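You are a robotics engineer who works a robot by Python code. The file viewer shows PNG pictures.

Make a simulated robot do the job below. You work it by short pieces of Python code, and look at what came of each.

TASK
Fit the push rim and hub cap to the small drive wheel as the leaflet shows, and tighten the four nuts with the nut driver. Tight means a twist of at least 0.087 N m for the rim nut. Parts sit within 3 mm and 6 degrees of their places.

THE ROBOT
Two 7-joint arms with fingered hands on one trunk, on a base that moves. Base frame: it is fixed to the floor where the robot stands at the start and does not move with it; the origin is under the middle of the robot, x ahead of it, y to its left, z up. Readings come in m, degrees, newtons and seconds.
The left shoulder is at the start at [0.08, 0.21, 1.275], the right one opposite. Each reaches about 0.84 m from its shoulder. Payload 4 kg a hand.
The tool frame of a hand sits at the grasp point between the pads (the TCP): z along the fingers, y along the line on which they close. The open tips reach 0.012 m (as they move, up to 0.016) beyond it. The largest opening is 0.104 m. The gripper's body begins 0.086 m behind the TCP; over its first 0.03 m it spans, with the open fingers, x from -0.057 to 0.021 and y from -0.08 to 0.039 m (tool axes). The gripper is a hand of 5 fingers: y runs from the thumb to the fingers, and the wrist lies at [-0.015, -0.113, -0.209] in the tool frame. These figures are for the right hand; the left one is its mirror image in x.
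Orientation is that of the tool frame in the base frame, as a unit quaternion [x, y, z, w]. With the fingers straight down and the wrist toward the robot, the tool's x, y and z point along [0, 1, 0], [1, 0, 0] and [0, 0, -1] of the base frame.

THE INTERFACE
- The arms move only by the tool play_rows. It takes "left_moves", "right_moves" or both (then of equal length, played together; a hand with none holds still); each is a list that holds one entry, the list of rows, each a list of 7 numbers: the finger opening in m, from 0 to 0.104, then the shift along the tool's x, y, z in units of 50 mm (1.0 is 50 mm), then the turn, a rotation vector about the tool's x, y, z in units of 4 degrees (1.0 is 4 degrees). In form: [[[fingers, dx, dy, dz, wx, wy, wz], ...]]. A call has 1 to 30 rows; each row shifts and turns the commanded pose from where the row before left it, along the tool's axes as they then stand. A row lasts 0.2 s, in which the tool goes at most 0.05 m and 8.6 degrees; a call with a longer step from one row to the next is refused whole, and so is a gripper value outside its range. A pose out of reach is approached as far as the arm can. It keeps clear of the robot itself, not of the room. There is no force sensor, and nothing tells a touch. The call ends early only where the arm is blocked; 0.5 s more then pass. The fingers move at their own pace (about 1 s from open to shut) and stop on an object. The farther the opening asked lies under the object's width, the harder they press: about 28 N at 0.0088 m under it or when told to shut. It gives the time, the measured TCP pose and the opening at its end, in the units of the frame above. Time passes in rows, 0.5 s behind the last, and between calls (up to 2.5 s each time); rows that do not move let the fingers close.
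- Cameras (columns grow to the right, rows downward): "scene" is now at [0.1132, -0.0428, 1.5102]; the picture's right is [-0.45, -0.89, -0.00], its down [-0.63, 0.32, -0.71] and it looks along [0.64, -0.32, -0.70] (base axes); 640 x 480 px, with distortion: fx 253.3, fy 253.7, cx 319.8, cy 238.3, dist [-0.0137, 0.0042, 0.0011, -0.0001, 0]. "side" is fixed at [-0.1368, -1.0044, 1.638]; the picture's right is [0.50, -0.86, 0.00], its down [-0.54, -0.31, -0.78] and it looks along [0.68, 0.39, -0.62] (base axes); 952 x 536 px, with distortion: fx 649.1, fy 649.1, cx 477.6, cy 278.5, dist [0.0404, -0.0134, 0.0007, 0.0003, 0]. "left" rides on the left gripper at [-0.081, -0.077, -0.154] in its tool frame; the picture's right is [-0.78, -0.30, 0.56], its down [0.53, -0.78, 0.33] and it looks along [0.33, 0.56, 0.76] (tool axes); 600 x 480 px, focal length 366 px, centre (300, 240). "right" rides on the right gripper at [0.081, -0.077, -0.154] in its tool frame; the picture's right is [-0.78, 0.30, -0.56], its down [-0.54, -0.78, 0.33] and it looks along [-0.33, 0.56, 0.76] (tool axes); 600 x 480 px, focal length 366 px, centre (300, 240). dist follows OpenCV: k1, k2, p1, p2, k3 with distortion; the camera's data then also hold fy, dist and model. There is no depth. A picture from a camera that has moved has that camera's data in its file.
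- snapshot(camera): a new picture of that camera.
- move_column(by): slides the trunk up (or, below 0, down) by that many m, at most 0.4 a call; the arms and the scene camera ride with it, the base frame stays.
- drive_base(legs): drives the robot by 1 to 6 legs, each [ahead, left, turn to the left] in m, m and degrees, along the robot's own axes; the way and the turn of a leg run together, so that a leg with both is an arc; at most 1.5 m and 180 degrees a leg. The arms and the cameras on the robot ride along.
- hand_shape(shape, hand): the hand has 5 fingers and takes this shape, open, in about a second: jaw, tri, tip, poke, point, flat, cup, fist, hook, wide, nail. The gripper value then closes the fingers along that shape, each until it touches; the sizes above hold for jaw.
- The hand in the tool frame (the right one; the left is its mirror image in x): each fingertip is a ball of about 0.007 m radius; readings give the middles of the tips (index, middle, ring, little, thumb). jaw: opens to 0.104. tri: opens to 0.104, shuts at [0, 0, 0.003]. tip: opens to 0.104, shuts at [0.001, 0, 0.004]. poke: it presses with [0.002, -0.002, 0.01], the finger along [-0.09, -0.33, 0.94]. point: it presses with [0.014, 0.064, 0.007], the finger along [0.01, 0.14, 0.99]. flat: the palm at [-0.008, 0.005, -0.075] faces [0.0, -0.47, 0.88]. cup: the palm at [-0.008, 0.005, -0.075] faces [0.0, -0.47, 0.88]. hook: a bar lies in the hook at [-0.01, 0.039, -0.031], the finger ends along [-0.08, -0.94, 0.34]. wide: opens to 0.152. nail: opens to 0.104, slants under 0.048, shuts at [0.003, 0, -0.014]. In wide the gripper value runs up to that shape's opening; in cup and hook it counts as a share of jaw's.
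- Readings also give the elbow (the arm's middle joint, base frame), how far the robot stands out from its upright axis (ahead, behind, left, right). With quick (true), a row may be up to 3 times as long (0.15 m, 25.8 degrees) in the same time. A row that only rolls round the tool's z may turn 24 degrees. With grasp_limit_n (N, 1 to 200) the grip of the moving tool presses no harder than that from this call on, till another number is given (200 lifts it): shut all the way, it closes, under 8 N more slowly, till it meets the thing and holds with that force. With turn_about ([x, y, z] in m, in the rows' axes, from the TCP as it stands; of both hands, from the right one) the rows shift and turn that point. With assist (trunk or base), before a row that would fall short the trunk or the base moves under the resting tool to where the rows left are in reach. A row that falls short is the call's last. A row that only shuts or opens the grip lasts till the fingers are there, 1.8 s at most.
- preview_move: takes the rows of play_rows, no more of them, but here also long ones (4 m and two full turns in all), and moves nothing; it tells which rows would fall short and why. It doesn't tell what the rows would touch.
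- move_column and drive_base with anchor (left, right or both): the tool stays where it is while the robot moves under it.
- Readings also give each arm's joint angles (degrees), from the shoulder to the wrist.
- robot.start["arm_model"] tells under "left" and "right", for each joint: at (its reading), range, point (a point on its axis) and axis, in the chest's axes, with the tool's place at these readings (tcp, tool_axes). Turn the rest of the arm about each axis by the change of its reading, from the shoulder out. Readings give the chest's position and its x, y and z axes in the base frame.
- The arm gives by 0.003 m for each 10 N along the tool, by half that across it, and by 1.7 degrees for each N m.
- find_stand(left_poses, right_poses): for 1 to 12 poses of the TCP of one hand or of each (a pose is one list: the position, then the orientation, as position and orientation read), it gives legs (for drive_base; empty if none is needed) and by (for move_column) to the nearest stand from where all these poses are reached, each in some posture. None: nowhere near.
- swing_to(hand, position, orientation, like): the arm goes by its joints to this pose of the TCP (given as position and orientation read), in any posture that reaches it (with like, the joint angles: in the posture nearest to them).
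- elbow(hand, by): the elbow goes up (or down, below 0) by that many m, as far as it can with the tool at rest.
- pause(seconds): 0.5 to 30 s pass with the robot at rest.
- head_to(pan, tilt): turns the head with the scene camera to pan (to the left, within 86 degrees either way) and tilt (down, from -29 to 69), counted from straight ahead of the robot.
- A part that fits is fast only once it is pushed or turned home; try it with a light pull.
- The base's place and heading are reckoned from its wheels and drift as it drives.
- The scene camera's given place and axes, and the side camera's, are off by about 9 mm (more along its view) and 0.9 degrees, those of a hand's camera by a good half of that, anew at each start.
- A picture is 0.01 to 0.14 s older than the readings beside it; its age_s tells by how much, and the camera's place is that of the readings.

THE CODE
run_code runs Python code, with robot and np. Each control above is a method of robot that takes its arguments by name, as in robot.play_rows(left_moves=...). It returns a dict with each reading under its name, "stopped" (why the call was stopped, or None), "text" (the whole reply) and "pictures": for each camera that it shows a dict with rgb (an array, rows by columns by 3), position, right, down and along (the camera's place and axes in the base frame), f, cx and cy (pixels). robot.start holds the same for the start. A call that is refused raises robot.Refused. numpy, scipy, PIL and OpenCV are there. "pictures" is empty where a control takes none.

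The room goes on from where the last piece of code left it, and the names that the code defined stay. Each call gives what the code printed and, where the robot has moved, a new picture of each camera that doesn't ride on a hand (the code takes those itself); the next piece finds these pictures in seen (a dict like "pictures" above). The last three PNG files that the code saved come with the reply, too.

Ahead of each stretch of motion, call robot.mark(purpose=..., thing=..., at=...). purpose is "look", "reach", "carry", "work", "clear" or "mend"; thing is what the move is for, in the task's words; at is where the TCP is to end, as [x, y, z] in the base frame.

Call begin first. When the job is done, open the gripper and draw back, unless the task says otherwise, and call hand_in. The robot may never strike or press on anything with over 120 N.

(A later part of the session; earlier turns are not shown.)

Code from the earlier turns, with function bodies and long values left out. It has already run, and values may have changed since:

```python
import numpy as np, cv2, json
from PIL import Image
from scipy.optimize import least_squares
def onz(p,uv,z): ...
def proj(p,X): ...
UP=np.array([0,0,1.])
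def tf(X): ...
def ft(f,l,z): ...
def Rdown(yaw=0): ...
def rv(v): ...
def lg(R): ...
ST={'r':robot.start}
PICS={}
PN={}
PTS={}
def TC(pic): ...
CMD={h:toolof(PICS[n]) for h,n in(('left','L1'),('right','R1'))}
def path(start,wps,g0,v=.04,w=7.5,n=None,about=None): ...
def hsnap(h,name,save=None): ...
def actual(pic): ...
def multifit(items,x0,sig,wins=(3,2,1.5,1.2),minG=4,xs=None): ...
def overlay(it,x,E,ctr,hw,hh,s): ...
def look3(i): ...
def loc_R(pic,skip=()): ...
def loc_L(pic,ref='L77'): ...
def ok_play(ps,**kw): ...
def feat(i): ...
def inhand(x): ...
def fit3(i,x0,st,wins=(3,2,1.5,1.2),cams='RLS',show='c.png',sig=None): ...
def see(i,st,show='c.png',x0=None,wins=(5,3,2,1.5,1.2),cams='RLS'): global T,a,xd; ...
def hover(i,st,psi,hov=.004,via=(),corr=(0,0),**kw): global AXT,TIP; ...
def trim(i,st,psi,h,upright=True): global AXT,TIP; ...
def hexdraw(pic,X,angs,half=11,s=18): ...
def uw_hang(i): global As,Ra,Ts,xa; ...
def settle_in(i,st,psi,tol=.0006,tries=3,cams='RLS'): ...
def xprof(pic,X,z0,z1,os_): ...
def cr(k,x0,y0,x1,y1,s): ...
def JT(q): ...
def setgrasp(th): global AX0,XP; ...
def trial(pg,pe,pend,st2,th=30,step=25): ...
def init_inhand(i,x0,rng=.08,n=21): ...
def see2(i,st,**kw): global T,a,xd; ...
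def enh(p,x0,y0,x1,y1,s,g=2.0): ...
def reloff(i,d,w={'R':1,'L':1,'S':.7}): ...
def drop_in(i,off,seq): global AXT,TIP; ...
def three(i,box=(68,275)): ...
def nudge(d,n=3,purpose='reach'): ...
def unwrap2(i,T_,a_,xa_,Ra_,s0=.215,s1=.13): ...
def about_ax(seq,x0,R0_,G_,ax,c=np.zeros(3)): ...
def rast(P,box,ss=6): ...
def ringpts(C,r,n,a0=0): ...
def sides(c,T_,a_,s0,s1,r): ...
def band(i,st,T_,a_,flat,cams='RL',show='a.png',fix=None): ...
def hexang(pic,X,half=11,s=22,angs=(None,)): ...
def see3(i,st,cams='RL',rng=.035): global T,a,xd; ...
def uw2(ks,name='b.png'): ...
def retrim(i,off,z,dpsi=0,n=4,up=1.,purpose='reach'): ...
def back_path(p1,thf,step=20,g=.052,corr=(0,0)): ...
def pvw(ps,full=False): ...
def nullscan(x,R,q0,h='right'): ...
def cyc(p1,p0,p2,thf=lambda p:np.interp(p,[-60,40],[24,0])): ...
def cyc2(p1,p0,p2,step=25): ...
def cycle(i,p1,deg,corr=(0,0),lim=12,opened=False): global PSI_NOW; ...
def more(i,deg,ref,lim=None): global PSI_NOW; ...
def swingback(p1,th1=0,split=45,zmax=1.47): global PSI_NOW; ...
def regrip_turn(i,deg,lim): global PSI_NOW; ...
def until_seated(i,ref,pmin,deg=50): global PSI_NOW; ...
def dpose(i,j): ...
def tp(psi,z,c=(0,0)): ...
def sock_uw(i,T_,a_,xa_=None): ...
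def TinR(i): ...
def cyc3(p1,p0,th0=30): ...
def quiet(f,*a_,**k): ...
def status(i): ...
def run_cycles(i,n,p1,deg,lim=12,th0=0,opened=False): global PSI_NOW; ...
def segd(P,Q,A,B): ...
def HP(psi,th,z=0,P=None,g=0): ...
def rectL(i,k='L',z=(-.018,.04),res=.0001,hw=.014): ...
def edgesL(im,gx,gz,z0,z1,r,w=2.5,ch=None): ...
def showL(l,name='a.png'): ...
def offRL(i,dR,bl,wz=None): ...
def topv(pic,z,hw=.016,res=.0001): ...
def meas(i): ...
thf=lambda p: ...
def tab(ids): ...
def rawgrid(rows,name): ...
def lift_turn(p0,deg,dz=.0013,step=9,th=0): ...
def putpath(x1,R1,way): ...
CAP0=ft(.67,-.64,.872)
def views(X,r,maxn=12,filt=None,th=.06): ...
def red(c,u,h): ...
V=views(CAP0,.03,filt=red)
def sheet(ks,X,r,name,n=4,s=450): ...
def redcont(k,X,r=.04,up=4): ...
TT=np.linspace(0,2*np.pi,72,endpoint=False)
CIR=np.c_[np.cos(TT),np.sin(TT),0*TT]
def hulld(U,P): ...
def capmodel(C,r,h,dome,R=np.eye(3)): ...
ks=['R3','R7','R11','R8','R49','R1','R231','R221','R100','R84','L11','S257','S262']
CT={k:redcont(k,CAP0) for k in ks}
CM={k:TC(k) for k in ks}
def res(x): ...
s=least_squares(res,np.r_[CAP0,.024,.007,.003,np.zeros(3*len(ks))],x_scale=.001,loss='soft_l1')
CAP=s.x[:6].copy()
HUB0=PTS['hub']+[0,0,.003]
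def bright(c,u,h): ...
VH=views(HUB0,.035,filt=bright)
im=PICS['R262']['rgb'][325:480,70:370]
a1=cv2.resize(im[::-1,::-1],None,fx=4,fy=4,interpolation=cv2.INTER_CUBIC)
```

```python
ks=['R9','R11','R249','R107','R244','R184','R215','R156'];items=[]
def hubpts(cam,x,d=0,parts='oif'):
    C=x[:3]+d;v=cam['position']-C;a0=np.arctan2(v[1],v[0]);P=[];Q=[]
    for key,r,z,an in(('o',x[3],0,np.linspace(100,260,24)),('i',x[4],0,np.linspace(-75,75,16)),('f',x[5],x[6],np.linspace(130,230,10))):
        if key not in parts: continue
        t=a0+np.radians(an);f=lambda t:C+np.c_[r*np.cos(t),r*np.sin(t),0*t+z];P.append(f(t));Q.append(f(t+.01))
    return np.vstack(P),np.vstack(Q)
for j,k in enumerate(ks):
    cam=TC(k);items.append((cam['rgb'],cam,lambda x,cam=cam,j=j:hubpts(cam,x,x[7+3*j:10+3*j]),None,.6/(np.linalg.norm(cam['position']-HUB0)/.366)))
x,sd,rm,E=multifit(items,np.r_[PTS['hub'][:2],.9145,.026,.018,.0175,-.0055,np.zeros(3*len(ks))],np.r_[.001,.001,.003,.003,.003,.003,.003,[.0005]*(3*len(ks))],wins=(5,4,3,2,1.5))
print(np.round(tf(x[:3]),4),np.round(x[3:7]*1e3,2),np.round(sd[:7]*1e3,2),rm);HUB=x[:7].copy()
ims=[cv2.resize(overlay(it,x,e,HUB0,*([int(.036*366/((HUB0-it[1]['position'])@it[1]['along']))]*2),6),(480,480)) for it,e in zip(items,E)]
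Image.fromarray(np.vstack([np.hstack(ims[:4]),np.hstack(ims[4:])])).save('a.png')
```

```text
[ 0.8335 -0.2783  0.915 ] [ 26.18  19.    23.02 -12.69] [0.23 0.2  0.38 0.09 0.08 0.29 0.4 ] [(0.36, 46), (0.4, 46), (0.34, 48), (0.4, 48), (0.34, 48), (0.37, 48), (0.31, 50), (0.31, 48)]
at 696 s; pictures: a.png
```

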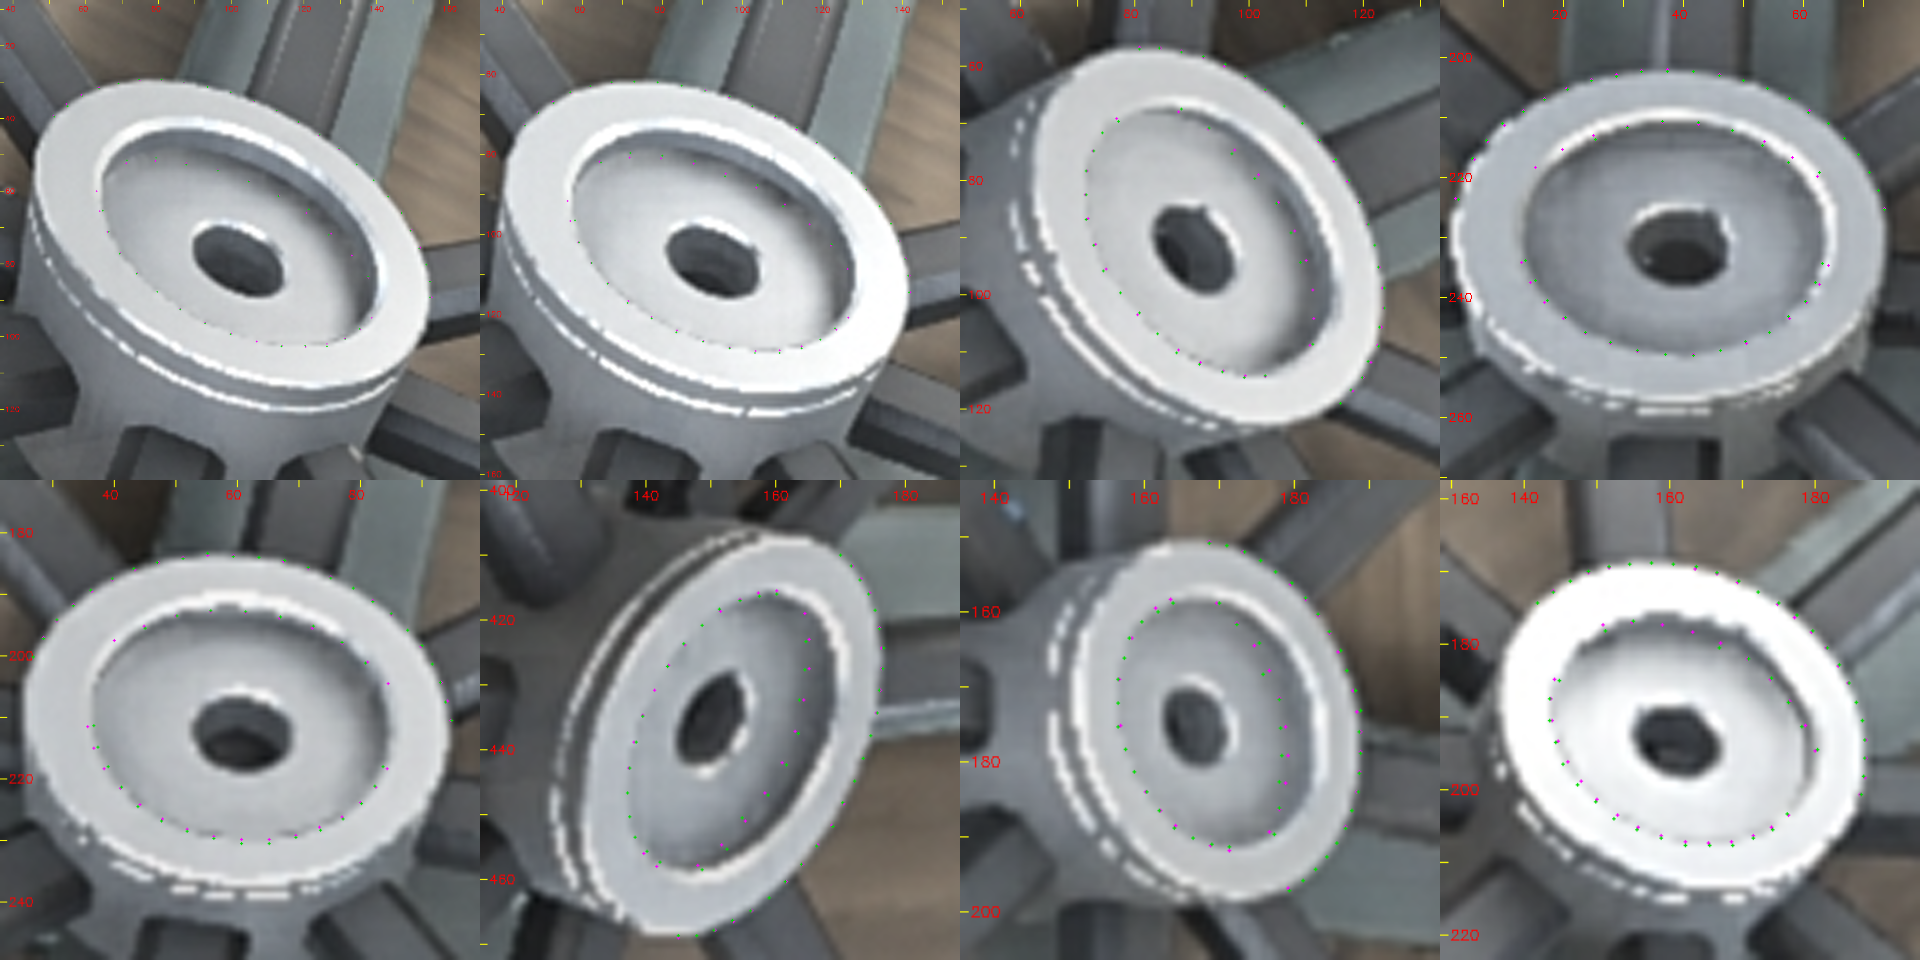

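```python
C0=CAP[:3]
for u in[(533,458),(563.5,436),(610,480),(578,505)]:
    X=onz(TC('S262'),np.array(u,float),.868);d=tf(X-C0);print(np.round(d*1e3,1),round(np.hypot(*d[:2])*1e3,1),round(np.degrees(np.arctan2(d[1],d[0]))))
print(ST['r']['right_fingertips'])
for k in('R71','R94','R260'): print(k,PICS[k]['read']['right_width'],np.round(np.array(PICS[k]['read']['right_fingertips'])*1e3,1).tolist())
def cpose(psi,P,g): return (np.array(P,float),Rdown(psi),g)
x0,R0_=CMD['right']
for psi in(-50,-5,40):
    wps=[(x0+UP*.05,R0_,.056),cpose(psi,C0+UP*.075,.07),cpose(psi,C0+UP*.009,.07),cpose(psi,C0+UP*.11,0),cpose(10,HUB[:3]+UP*.07,0),cpose(10,HUB[:3],0)]
    ps=path((x0,R0_),wps,.054,v=.07,w=16);print(psi,len(ps),pvw(ps))
```

```text
[-22.5  44.7   2.2] 50.1 117
[38.2 45.   2.2] 59.0 50
[ 35.2 -47.4   2.2] 59.0 -53
[-26.4 -46.7   2.2] 53.7 -119
[[0.0092, 0.0185, 0.0039], [-0.0093, 0.0176, 0.0043], [-0.0254, -0.0053, -0.0648], [-0.0371, -0.0048, -0.0705], [0.0012, -0.0216, 0.0032]]
R71 0.1025 [[8.1, 59.2, 3.4], [-9.3, 55.8, 3.9], [-24.7, -7.1, -55.9], [-36.5, -9.1, -60.4], [0.1, -59.0, 1.5]]
R94 0.055 [[9.3, 35.0, 3.6], [-9.1, 34.9, 4.0], [-25.1, -6.6, -55.0], [-35.7, -8.4, -62.5], [-0.1, -35.7, 2.8]]
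R260 0.0548 [[8.8, 35.5, 4.0], [-8.7, 35.4, 3.8], [-25.2, -6.6, -56.4], [-36.9, -8.2, -62.8], [-0.1, -35.5, 3.1]]
-50 15 every row is in reach
-5 18 every row is in reach
40 20 every row is in reach
at 696 s; pictures: scene, side
```

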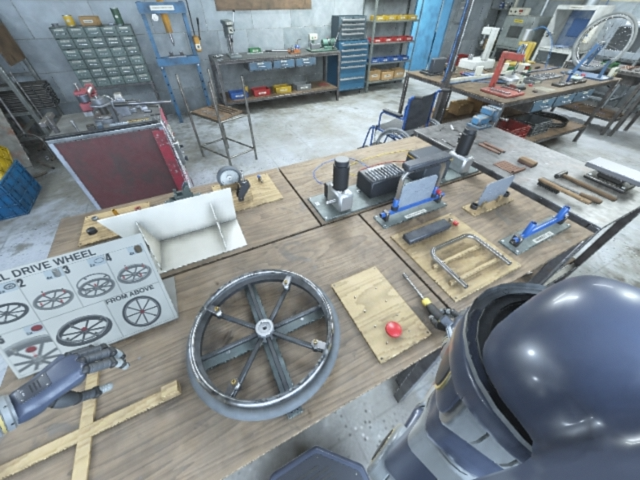

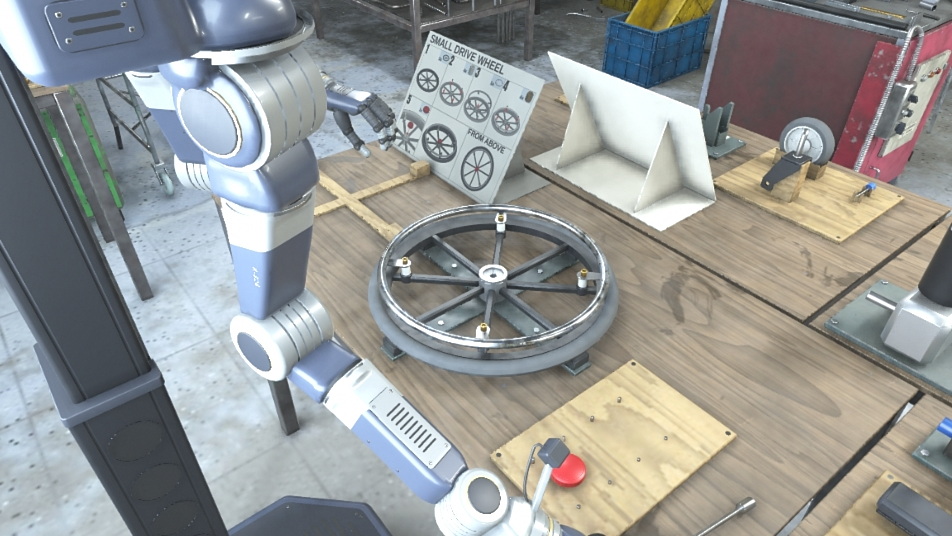

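```python
x0,R0_=CMD['right']
ps=[(x0,R0_,.052),(x0+UP*.012,R0_,.054),(x0+UP*.04+ft(-.005,0,0),R0_,.056)]
robot.mark(purpose='clear',thing='nut driver',at=ps[-1][0].tolist());ok_play(ps)
hsnap('right','R265')
x0,R0_=CMD['right'];R1=Rdown(-10);Rm=rv(lg(R1@R0_.T)*.55)@R0_
ps=path((x0,R0_),[(ft(.648,-.725,.955),Rm,.066),cpose(-10,np.r_[C0[:2],.925],.072)],.056,v=.04,w=12);print(len(ps),pvw(ps))
robot.mark(purpose='reach',thing='hub cap',at=ps[-1][0].tolist());ok_play(ps,quick=True)
look3(266);print(np.round(ST['r']['right_joint angles']))
Image.fromarray(np.hstack([PICS[k]['rgb'] for k in('R265','R72','R266')])).save('a.png')
```

```text
right t 698.8 tf [ 0.6319 -0.8001  0.9097] yaw/tilts [-102.72  -20.58   46.02] err [-1.5  0.8  4.8] w 0.0546 stop None
R265 cam-derived tf [ 0.6309 -0.8003  0.9102] yaw/tilts [-102.73  -20.59   46.16] vs cmd [-2.6  0.5  5.3] [-0.26  0.23  0.16]
9 every row is in reach
right t 701.2 tf [ 0.6616 -0.6398  0.9315] yaw/tilts [-9.91  0.28 -0.38] err [-3.7  1.1  6.5] w 0.0726 stop None
R266 cam-derived tf [ 0.6622 -0.641   0.931 ] yaw/tilts [-9.97  0.39 -0.42] vs cmd [-3.  -0.1  6. ] [-0.34  0.45  0.04]
[ 48.  -7.   8.  99.  29. -67. -52.]
at 701 s; pictures: scene, side, a.png
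```

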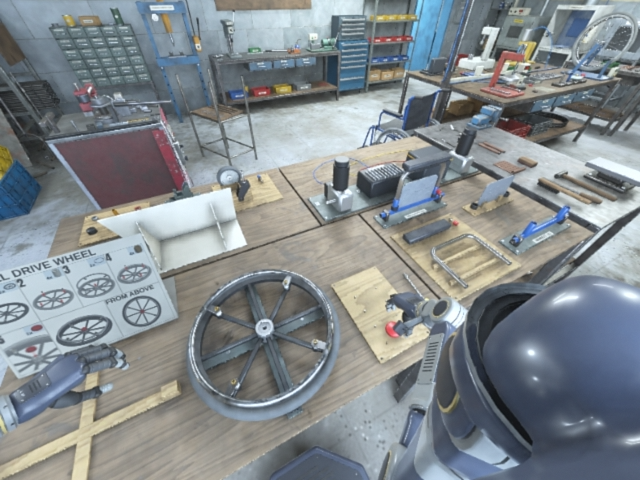

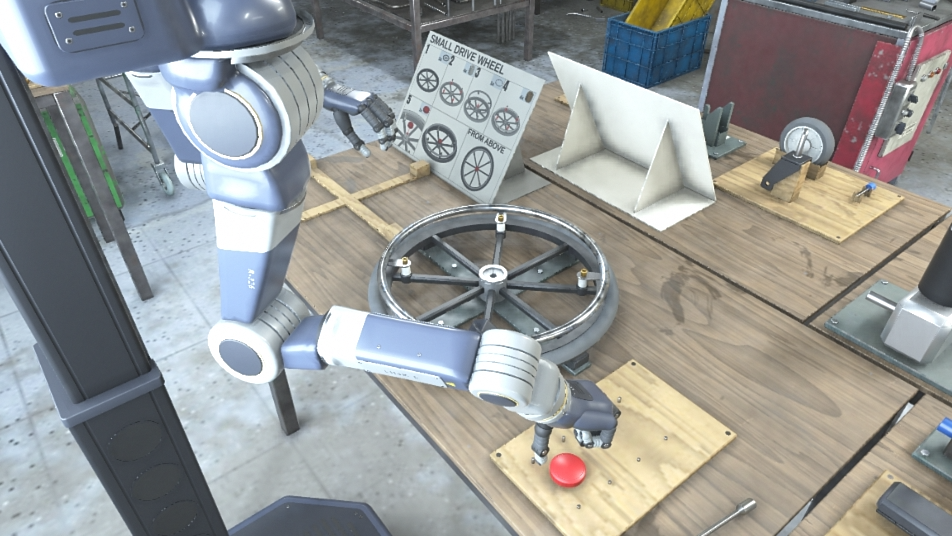

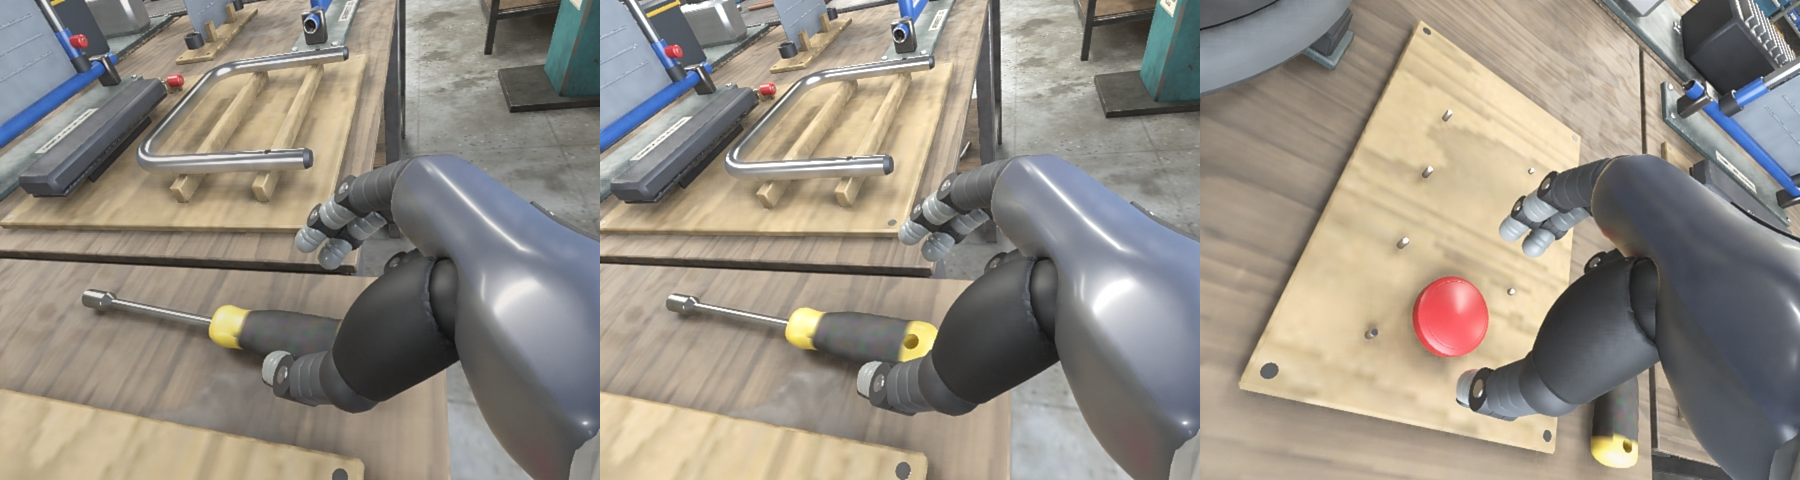

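```python
ks=['R3','R7','R11','R8','R49','R1','R231','R221','R100','R84','L11','S257','S262','R266'];CT['R266']=redcont('R266',CAP0);CM['R266']=TC('R266')
def res(x):
    o=[]
    for j,k in enumerate(ks):
        d=x[6+3*j:9+3*j];o.append(hulld(proj(CM[k],capmodel(x[:3]+d,*x[3:6])),CT[k])/.5/np.sqrt(len(CT[k])/12));o.append(d/(.0005 if k in PN else .0012))
    return np.concatenate(o+[[(x[5]-.005)/.002]])
s=least_squares(res,np.r_[CAP,np.zeros(3*len(ks))],x_scale=.001,loss='soft_l1');CAP=s.x[:6].copy();print(np.round(tf(CAP[:3]),4),np.round(CAP[3:6]*1e3,2),s.cost,np.round(tf(s.x[-3:])*1e3,2));dC=s.x[-3:]
xa,Ra=actual('R266');print('cap in tool',np.round(Ra.T@(CAP[:3]+dC-xa)*1e3,1))
def drawcap(k,C,R=np.eye(3),r=.04,s=600,extra=()):
    c=TC(k);u=proj(c,C)[0];h=r*c['f']/((C-c['position'])@c['along']);M=np.array([[2*h/s,0,u[0]-h],[0,2*h/s,u[1]-h]]);im=cv2.warpAffine(c['rgb'],M,(s,s),flags=cv2.INTER_CUBIC|cv2.WARP_INVERSE_MAP)
    for P,col in[(C+(CIR*CAP[3])@R.T,(0,255,0)),(C+(CIR*CAP[3]+[0,0,CAP[4]])@R.T,(0,255,255))]+list(extra):
        for p in(proj(c,P)-(u-h))*s/(2*h): cv2.circle(im,(int(round(p[0])),int(round(p[1]))),1,col,-1)
    return im
Image.fromarray(np.hstack([drawcap('R266',CAP[:3]+dC),drawcap('R8',CAP[:3]),drawcap('L11',CAP[:3])])).save('a.png')
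```

```text
[ 0.6652 -0.6409  0.8658] [25.05  8.58  7.38] 27.39512676815275 [ 0.1  -1.06  0.82]
cap in tool [ 0.2  3.5 64.4]
at 701 s; pictures: a.png
```

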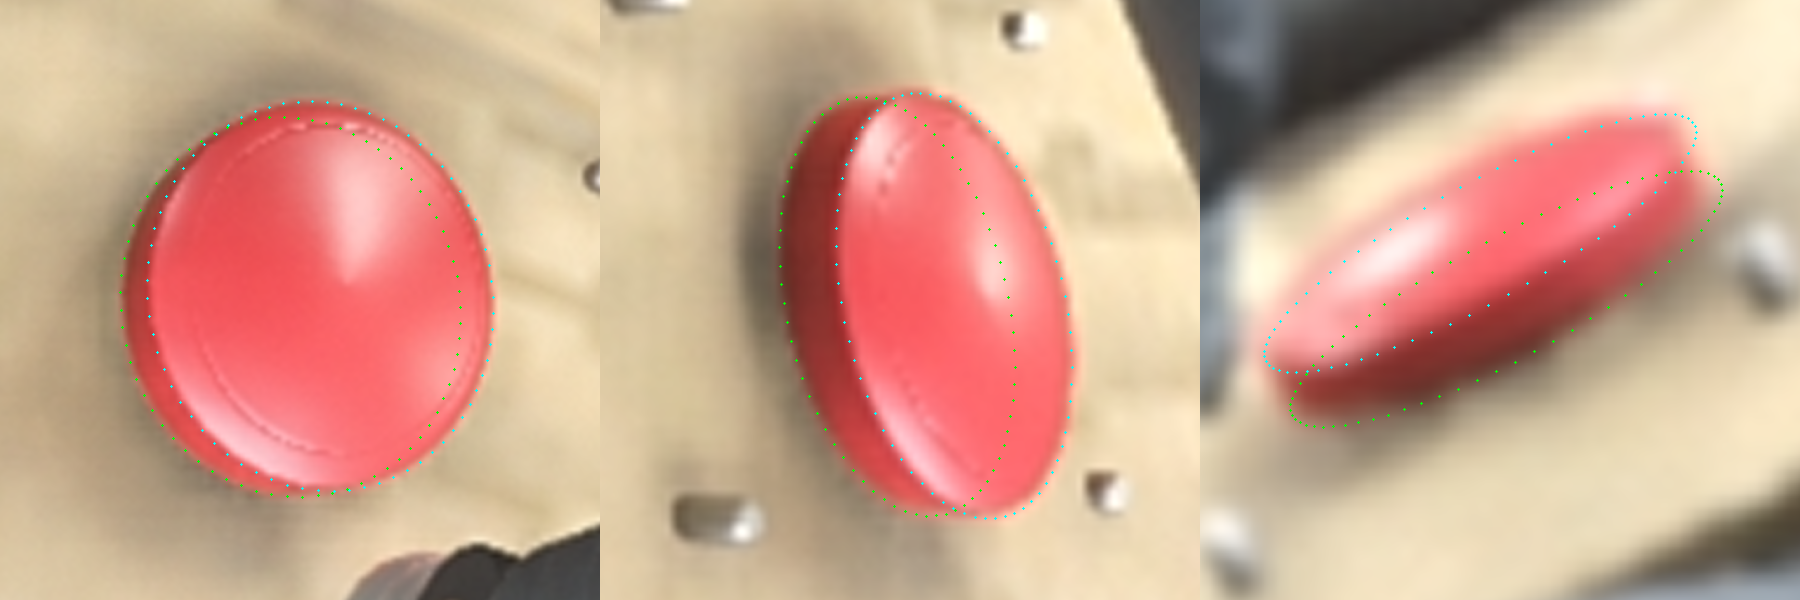

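```python
CMD['right']=(xa,Ra);G=CAP[:3]+dC+UP*.0086-Rdown(-10)@np.array([0,.0003,0])
ps=path(CMD['right'],[cpose(-10,G+UP*.025,.068),cpose(-10,G,.066)],.072,v=.02,w=8);print(len(ps))
robot.mark(purpose='reach',thing='hub cap',at=ps[-1][0].tolist());ok_play(ps)
look3(267)
def capfit(k,C0_,R0=np.eye(3),tilt=.02,sig=.003,mask=None,z=None):
    P=redcont(k,C0_+R0@[0,0,.006]);c=TC(k)
    if mask is not None: P=P[mask(P)]
    def f(x):
        r=hulld(proj(c,capmodel(C0_+x[:3],*CAP[3:6],rv(np.r_[x[3:5],0])@R0)),P)/.4;r=np.where(r<0,r/np.sqrt(1+(r/1.5)**2),r);return np.r_[r/np.sqrt(len(P)/15),x[:2]/sig,x[2]/(sig if z is None else z),x[3:5]/tilt]
    s=least_squares(f,np.zeros(5),x_scale=[.001]*3+[.02]*2,loss='soft_l1');return C0_+s.x[:3],rv(np.r_[s.x[3:5],0])@R0,s.cost
xa,Ra=actual('R267');Cc,Rc_,cost=capfit('R267',CAP[:3]+dC,tilt=.001);print('cap in tool',np.round(Ra.T@(Cc-xa)*1e3,1),np.round(tf(Cc),4),cost,np.round(np.array(ST['r']['right_fingertips'])[[0,1,4]]*1e3,1).tolist())
Image.fromarray(np.hstack([drawcap('R267',Cc,r=.055),drawcap('S267',CAP[:3],r=.06)])).save('a.png')
```

```text
4
right t 702.4 tf [ 0.6666 -0.6412  0.8735] yaw/tilts [-10.01  -0.01   0.16] err [ 1.5  0.8 -1.7] w 0.0664 stop None
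R267 cam-derived tf [ 0.6656 -0.6415  0.8739] yaw/tilts [-9.99  0.15  0.13] vs cmd [ 0.6  0.5 -1.3] [0.15 0.12 0.01]
cap in tool [-0.1 -0.8  6.9] [ 0.6648 -0.6414  0.867 ] 5.239316365686294 [[8.8, 40.0, 4.1], [-10.3, 40.1, 3.5], [-0.6, -41.0, 3.2]]
at 702 s; pictures: scene, side, a.png
```

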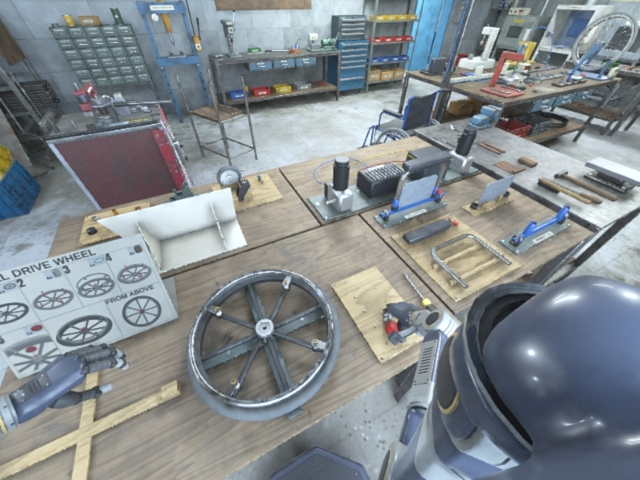

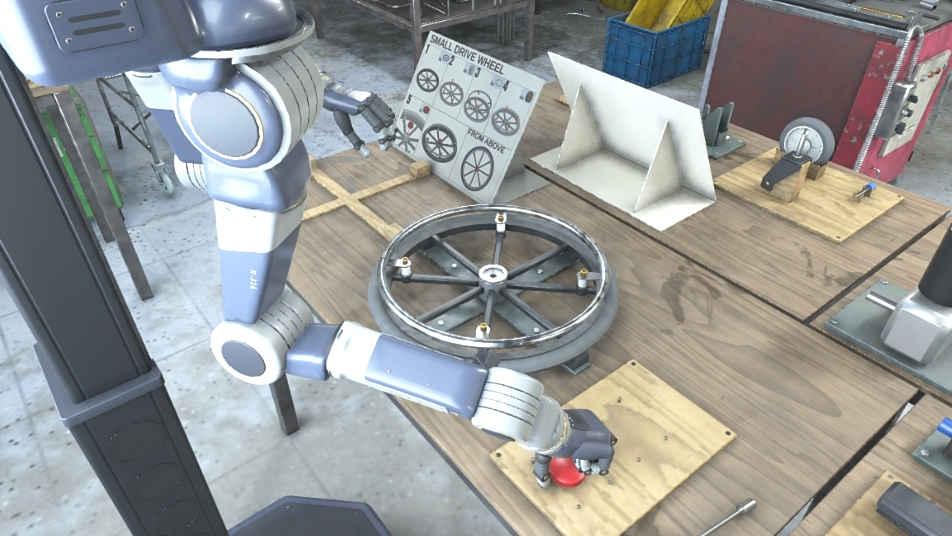

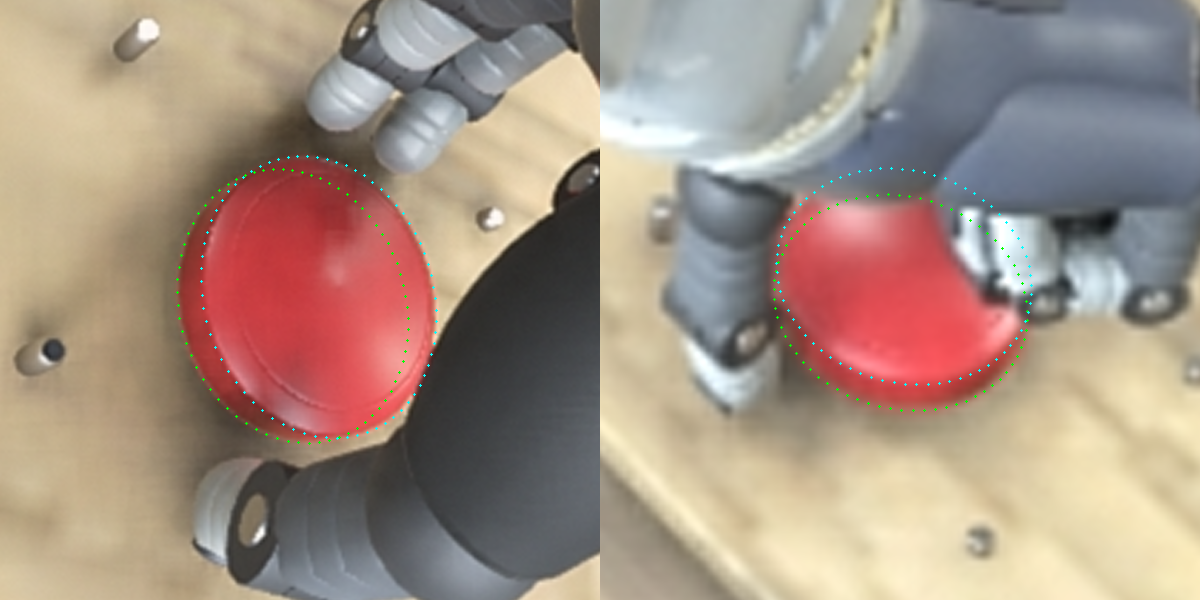

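```python
x0,R0_=CMD['right'];x0=x0+UP*.0012
ps=[(x0,R0_,.06),(x0,R0_,0)]+[(x0+UP*z,R0_,0) for z in(.006,.018,.04)]
robot.mark(purpose='carry',thing='hub cap',at=ps[-1][0].tolist());ok_play(ps,grasp_limit_n=16)
look3(268)
xa,Ra=actual('R268');Cc,Rc_,cost=capfit('R268',xa+Ra@[0,0,.0085],tilt=.04);print('cap in tool',np.round(Ra.T@(Cc-xa)*1e3,1),'tilt',np.round(np.degrees(tf(Rc_[:,2])[:2]),1),np.round(tf(Cc),4),cost,np.round(np.array(ST['r']['right_fingertips'])[[0,1,4]]*1e3,1).tolist())
Image.fromarray(np.hstack([drawcap('R268',Cc,Rc_,r=.05),drawcap('S268',Cc,Rc_,r=.05),drawcap('L268',Cc,Rc_,r=.06)])).save('a.png')
```

```text
right t 704.5 tf [ 0.6651 -0.6411  0.9142] yaw/tilts [-10.01   0.07   0.09] err [ 0.1  0.9 -2.2] w 0.0397 stop None
R268 cam-derived tf [ 0.6648 -0.6408  0.9153] yaw/tilts [-10.03   0.16  -0.  ] vs cmd [-0.2  1.2 -1.1] [ 0.02  0.16 -0.03]
cap in tool [-0.3  0.3  9.9] tilt [0.2 0.6] [ 0.6651 -0.6412  0.9054] 2.889402603220959 [[8.4, 28.1, 4.8], [-9.1, 27.7, 3.8], [0.2, -29.8, 3.6]]
at 704 s; pictures: scene, side, a.png
```

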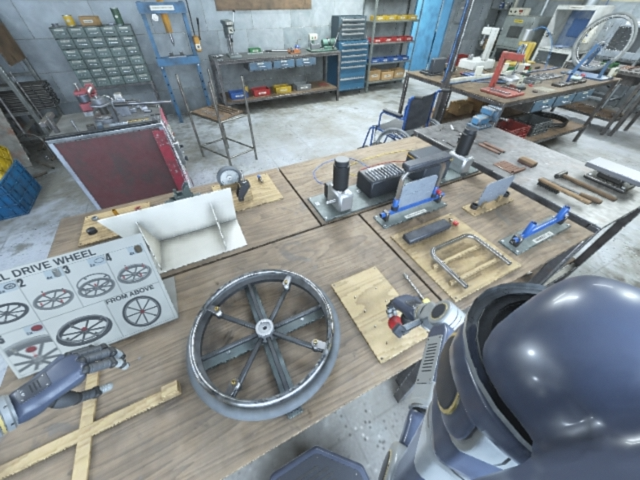

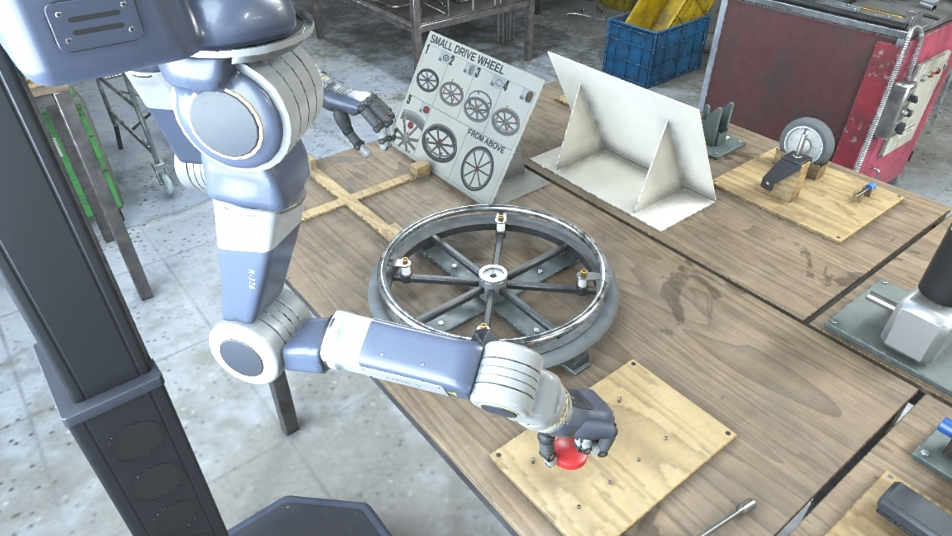

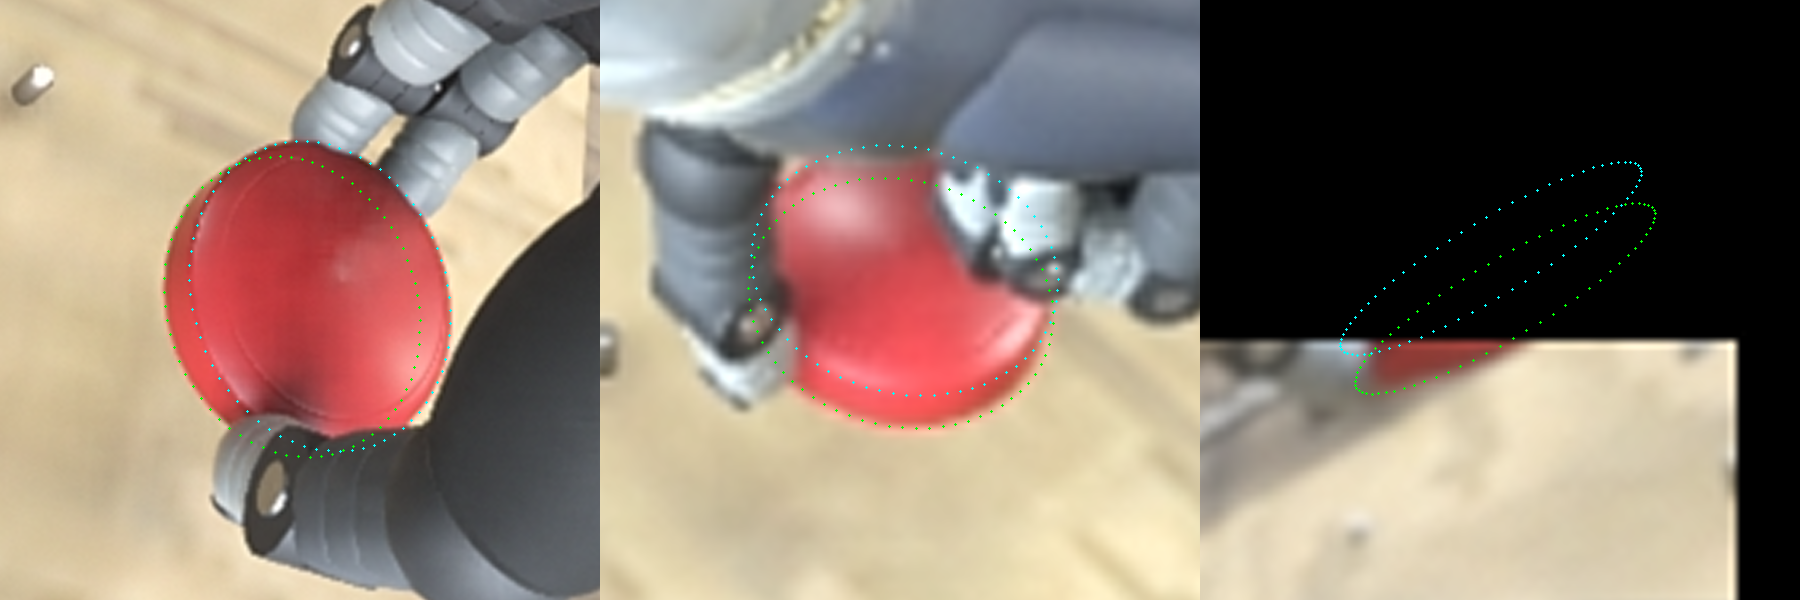

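```python
CIN=Ra.T@(Cc-xa);CMD['right']=(xa,Ra)
def capat(psi,P,g=0): R=Rdown(psi);return (np.array(P)-R@CIN,R,g)
wps=[capat(-6,ft(.685,-.60,.965)),capat(12,ft(.76,-.44,.982)),capat(30,ft(.822,-.305,.968)),capat(35,HUB[:3]+UP*.026),capat(35,HUB[:3]+UP*.014)]
ps=path(CMD['right'],wps,0,v=.04,w=8);print(len(ps),pvw(ps));print(np.round([tf(p[0]) for p in ps],3).tolist())
robot.mark(purpose='carry',thing='hub cap',at=ps[-1][0].tolist());ok_play(ps)
look3(269);loc_L('L269');print(np.round(ST['r']['right_joint angles']))
xa,Ra=actual('R269');Cc,Rc_,cost=capfit('R269',xa+Ra@CIN,tilt=.04);print('cap in tool',np.round(Ra.T@(Cc-xa)*1e3,1),'tilt',np.round(np.degrees(tf(Rc_[:,2])[:2]),1),np.round(tf(Cc-HUB[:3])*1e3,2),cost)
hubx=lambda H:[(H+CIR*HUB[3],(255,0,255)),(H+CIR*HUB[4],(255,255,0))]
Image.fromarray(np.hstack([drawcap(k+'269',Cc,Rc_,r=.05,extra=hubx(HUB[:3])) for k in'RLS'])).save('a.png')
```

```text
13 every row is in reach
[[0.669, -0.632, 0.935], [0.679, -0.611, 0.967], [0.691, -0.586, 0.978], [0.706, -0.555, 0.984], [0.723, -0.519, 0.988], [0.74, -0.482, 0.991], [0.757, -0.446, 0.992], [0.773, -0.411, 0.991], [0.79, -0.375, 0.989], [0.806, -0.34, 0.985], [0.82, -0.309, 0.979], [0.832, -0.28, 0.957], [0.833, -0.278, 0.939]]
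right t 707.7 tf [ 0.8322 -0.2787  0.9415] yaw/tilts [34.72 -0.33  0.1 ] err [-0.8 -0.5  2.6] w 0.0398 stop None
R269 cam-derived tf [ 0.8317 -0.2788  0.9396] yaw/tilts [34.87 -0.22  0.06] vs cmd [-1.3 -0.6  0.7] [ 0.17 -0.14 -0.13]
[ 16.  13. -36.  83.  19. -58. -19.]
cap in tool [ 0.6 -0.3  8.2] tilt [-0.8  0.7] [-2.33 -0.18 16.44] 5.303480081257747
at 708 s; pictures: scene, side, a.png
```

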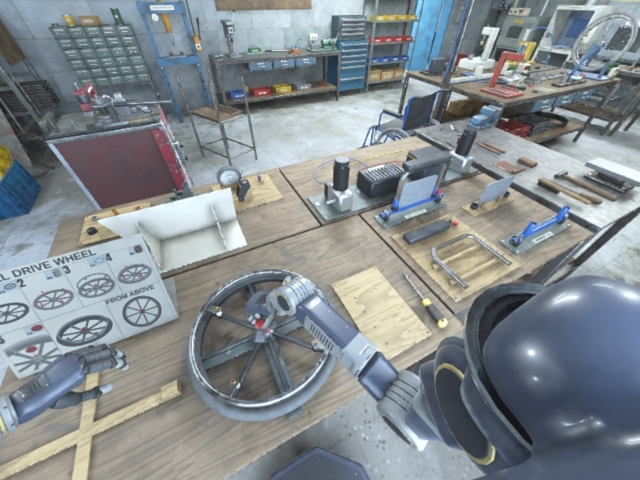

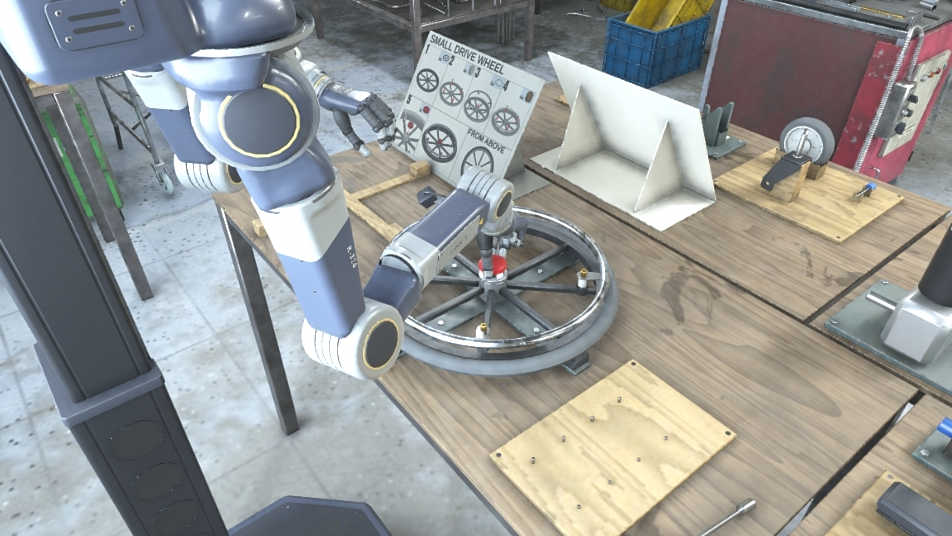

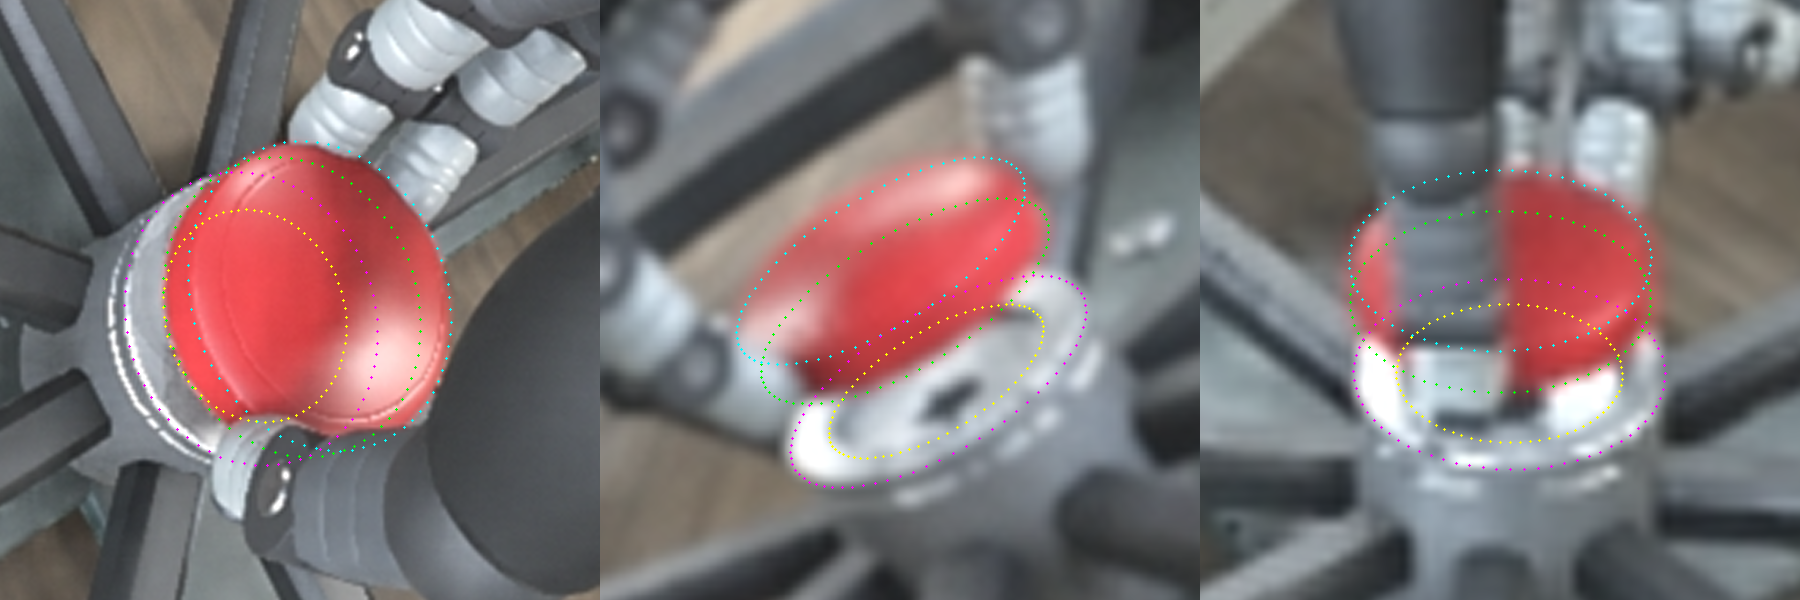

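```python
def polar(k,H,r=np.arange(.014,.036,.00005),az=np.arange(0,360,1.)):
    c=TC(k);E=np.array([ft(np.cos(t),np.sin(t),0) for t in np.radians(az)]);P=H+r[:,None,None]*E[None];u=proj(c,P.reshape(-1,3)).reshape(len(r),len(az),2).astype(np.float32)
    return cv2.remap(c['rgb'].astype(np.float32),u[...,0],u[...,1],cv2.INTER_CUBIC)
print(loc_R('R269',['hub']))
ims=[polar(k,HUB[:3])[:,90:250] for k in('R269','R11','R9','R249')]
o=np.hstack([cv2.resize(np.clip(i,0,255).astype(np.uint8),None,fx=3,fy=1.5) for i in ims]).copy()
for r_ in(19,26.2,28,30): o[int((r_-14)/.05*1.5),::5]=(255,0,255)
Image.fromarray(o).save('b.png')
xa,Ra=actual('R269');Cc,Rc_,cost=capfit('R269',xa+Ra@CIN,tilt=.04);print(np.round(tf(Cc-HUB[:3])*1e3,2))
Image.fromarray(np.hstack([drawcap(k+'269',Cc,Rc_,r=.05,extra=hubx(HUB[:3])) for k in'RLS'])).save('a.png');Image.fromarray(PICS['R269']['rgb']).save('c.png')
```

```text
[]
[-2.33 -0.18 16.44]
at 708 s; pictures: b.png, a.png, c.png
```

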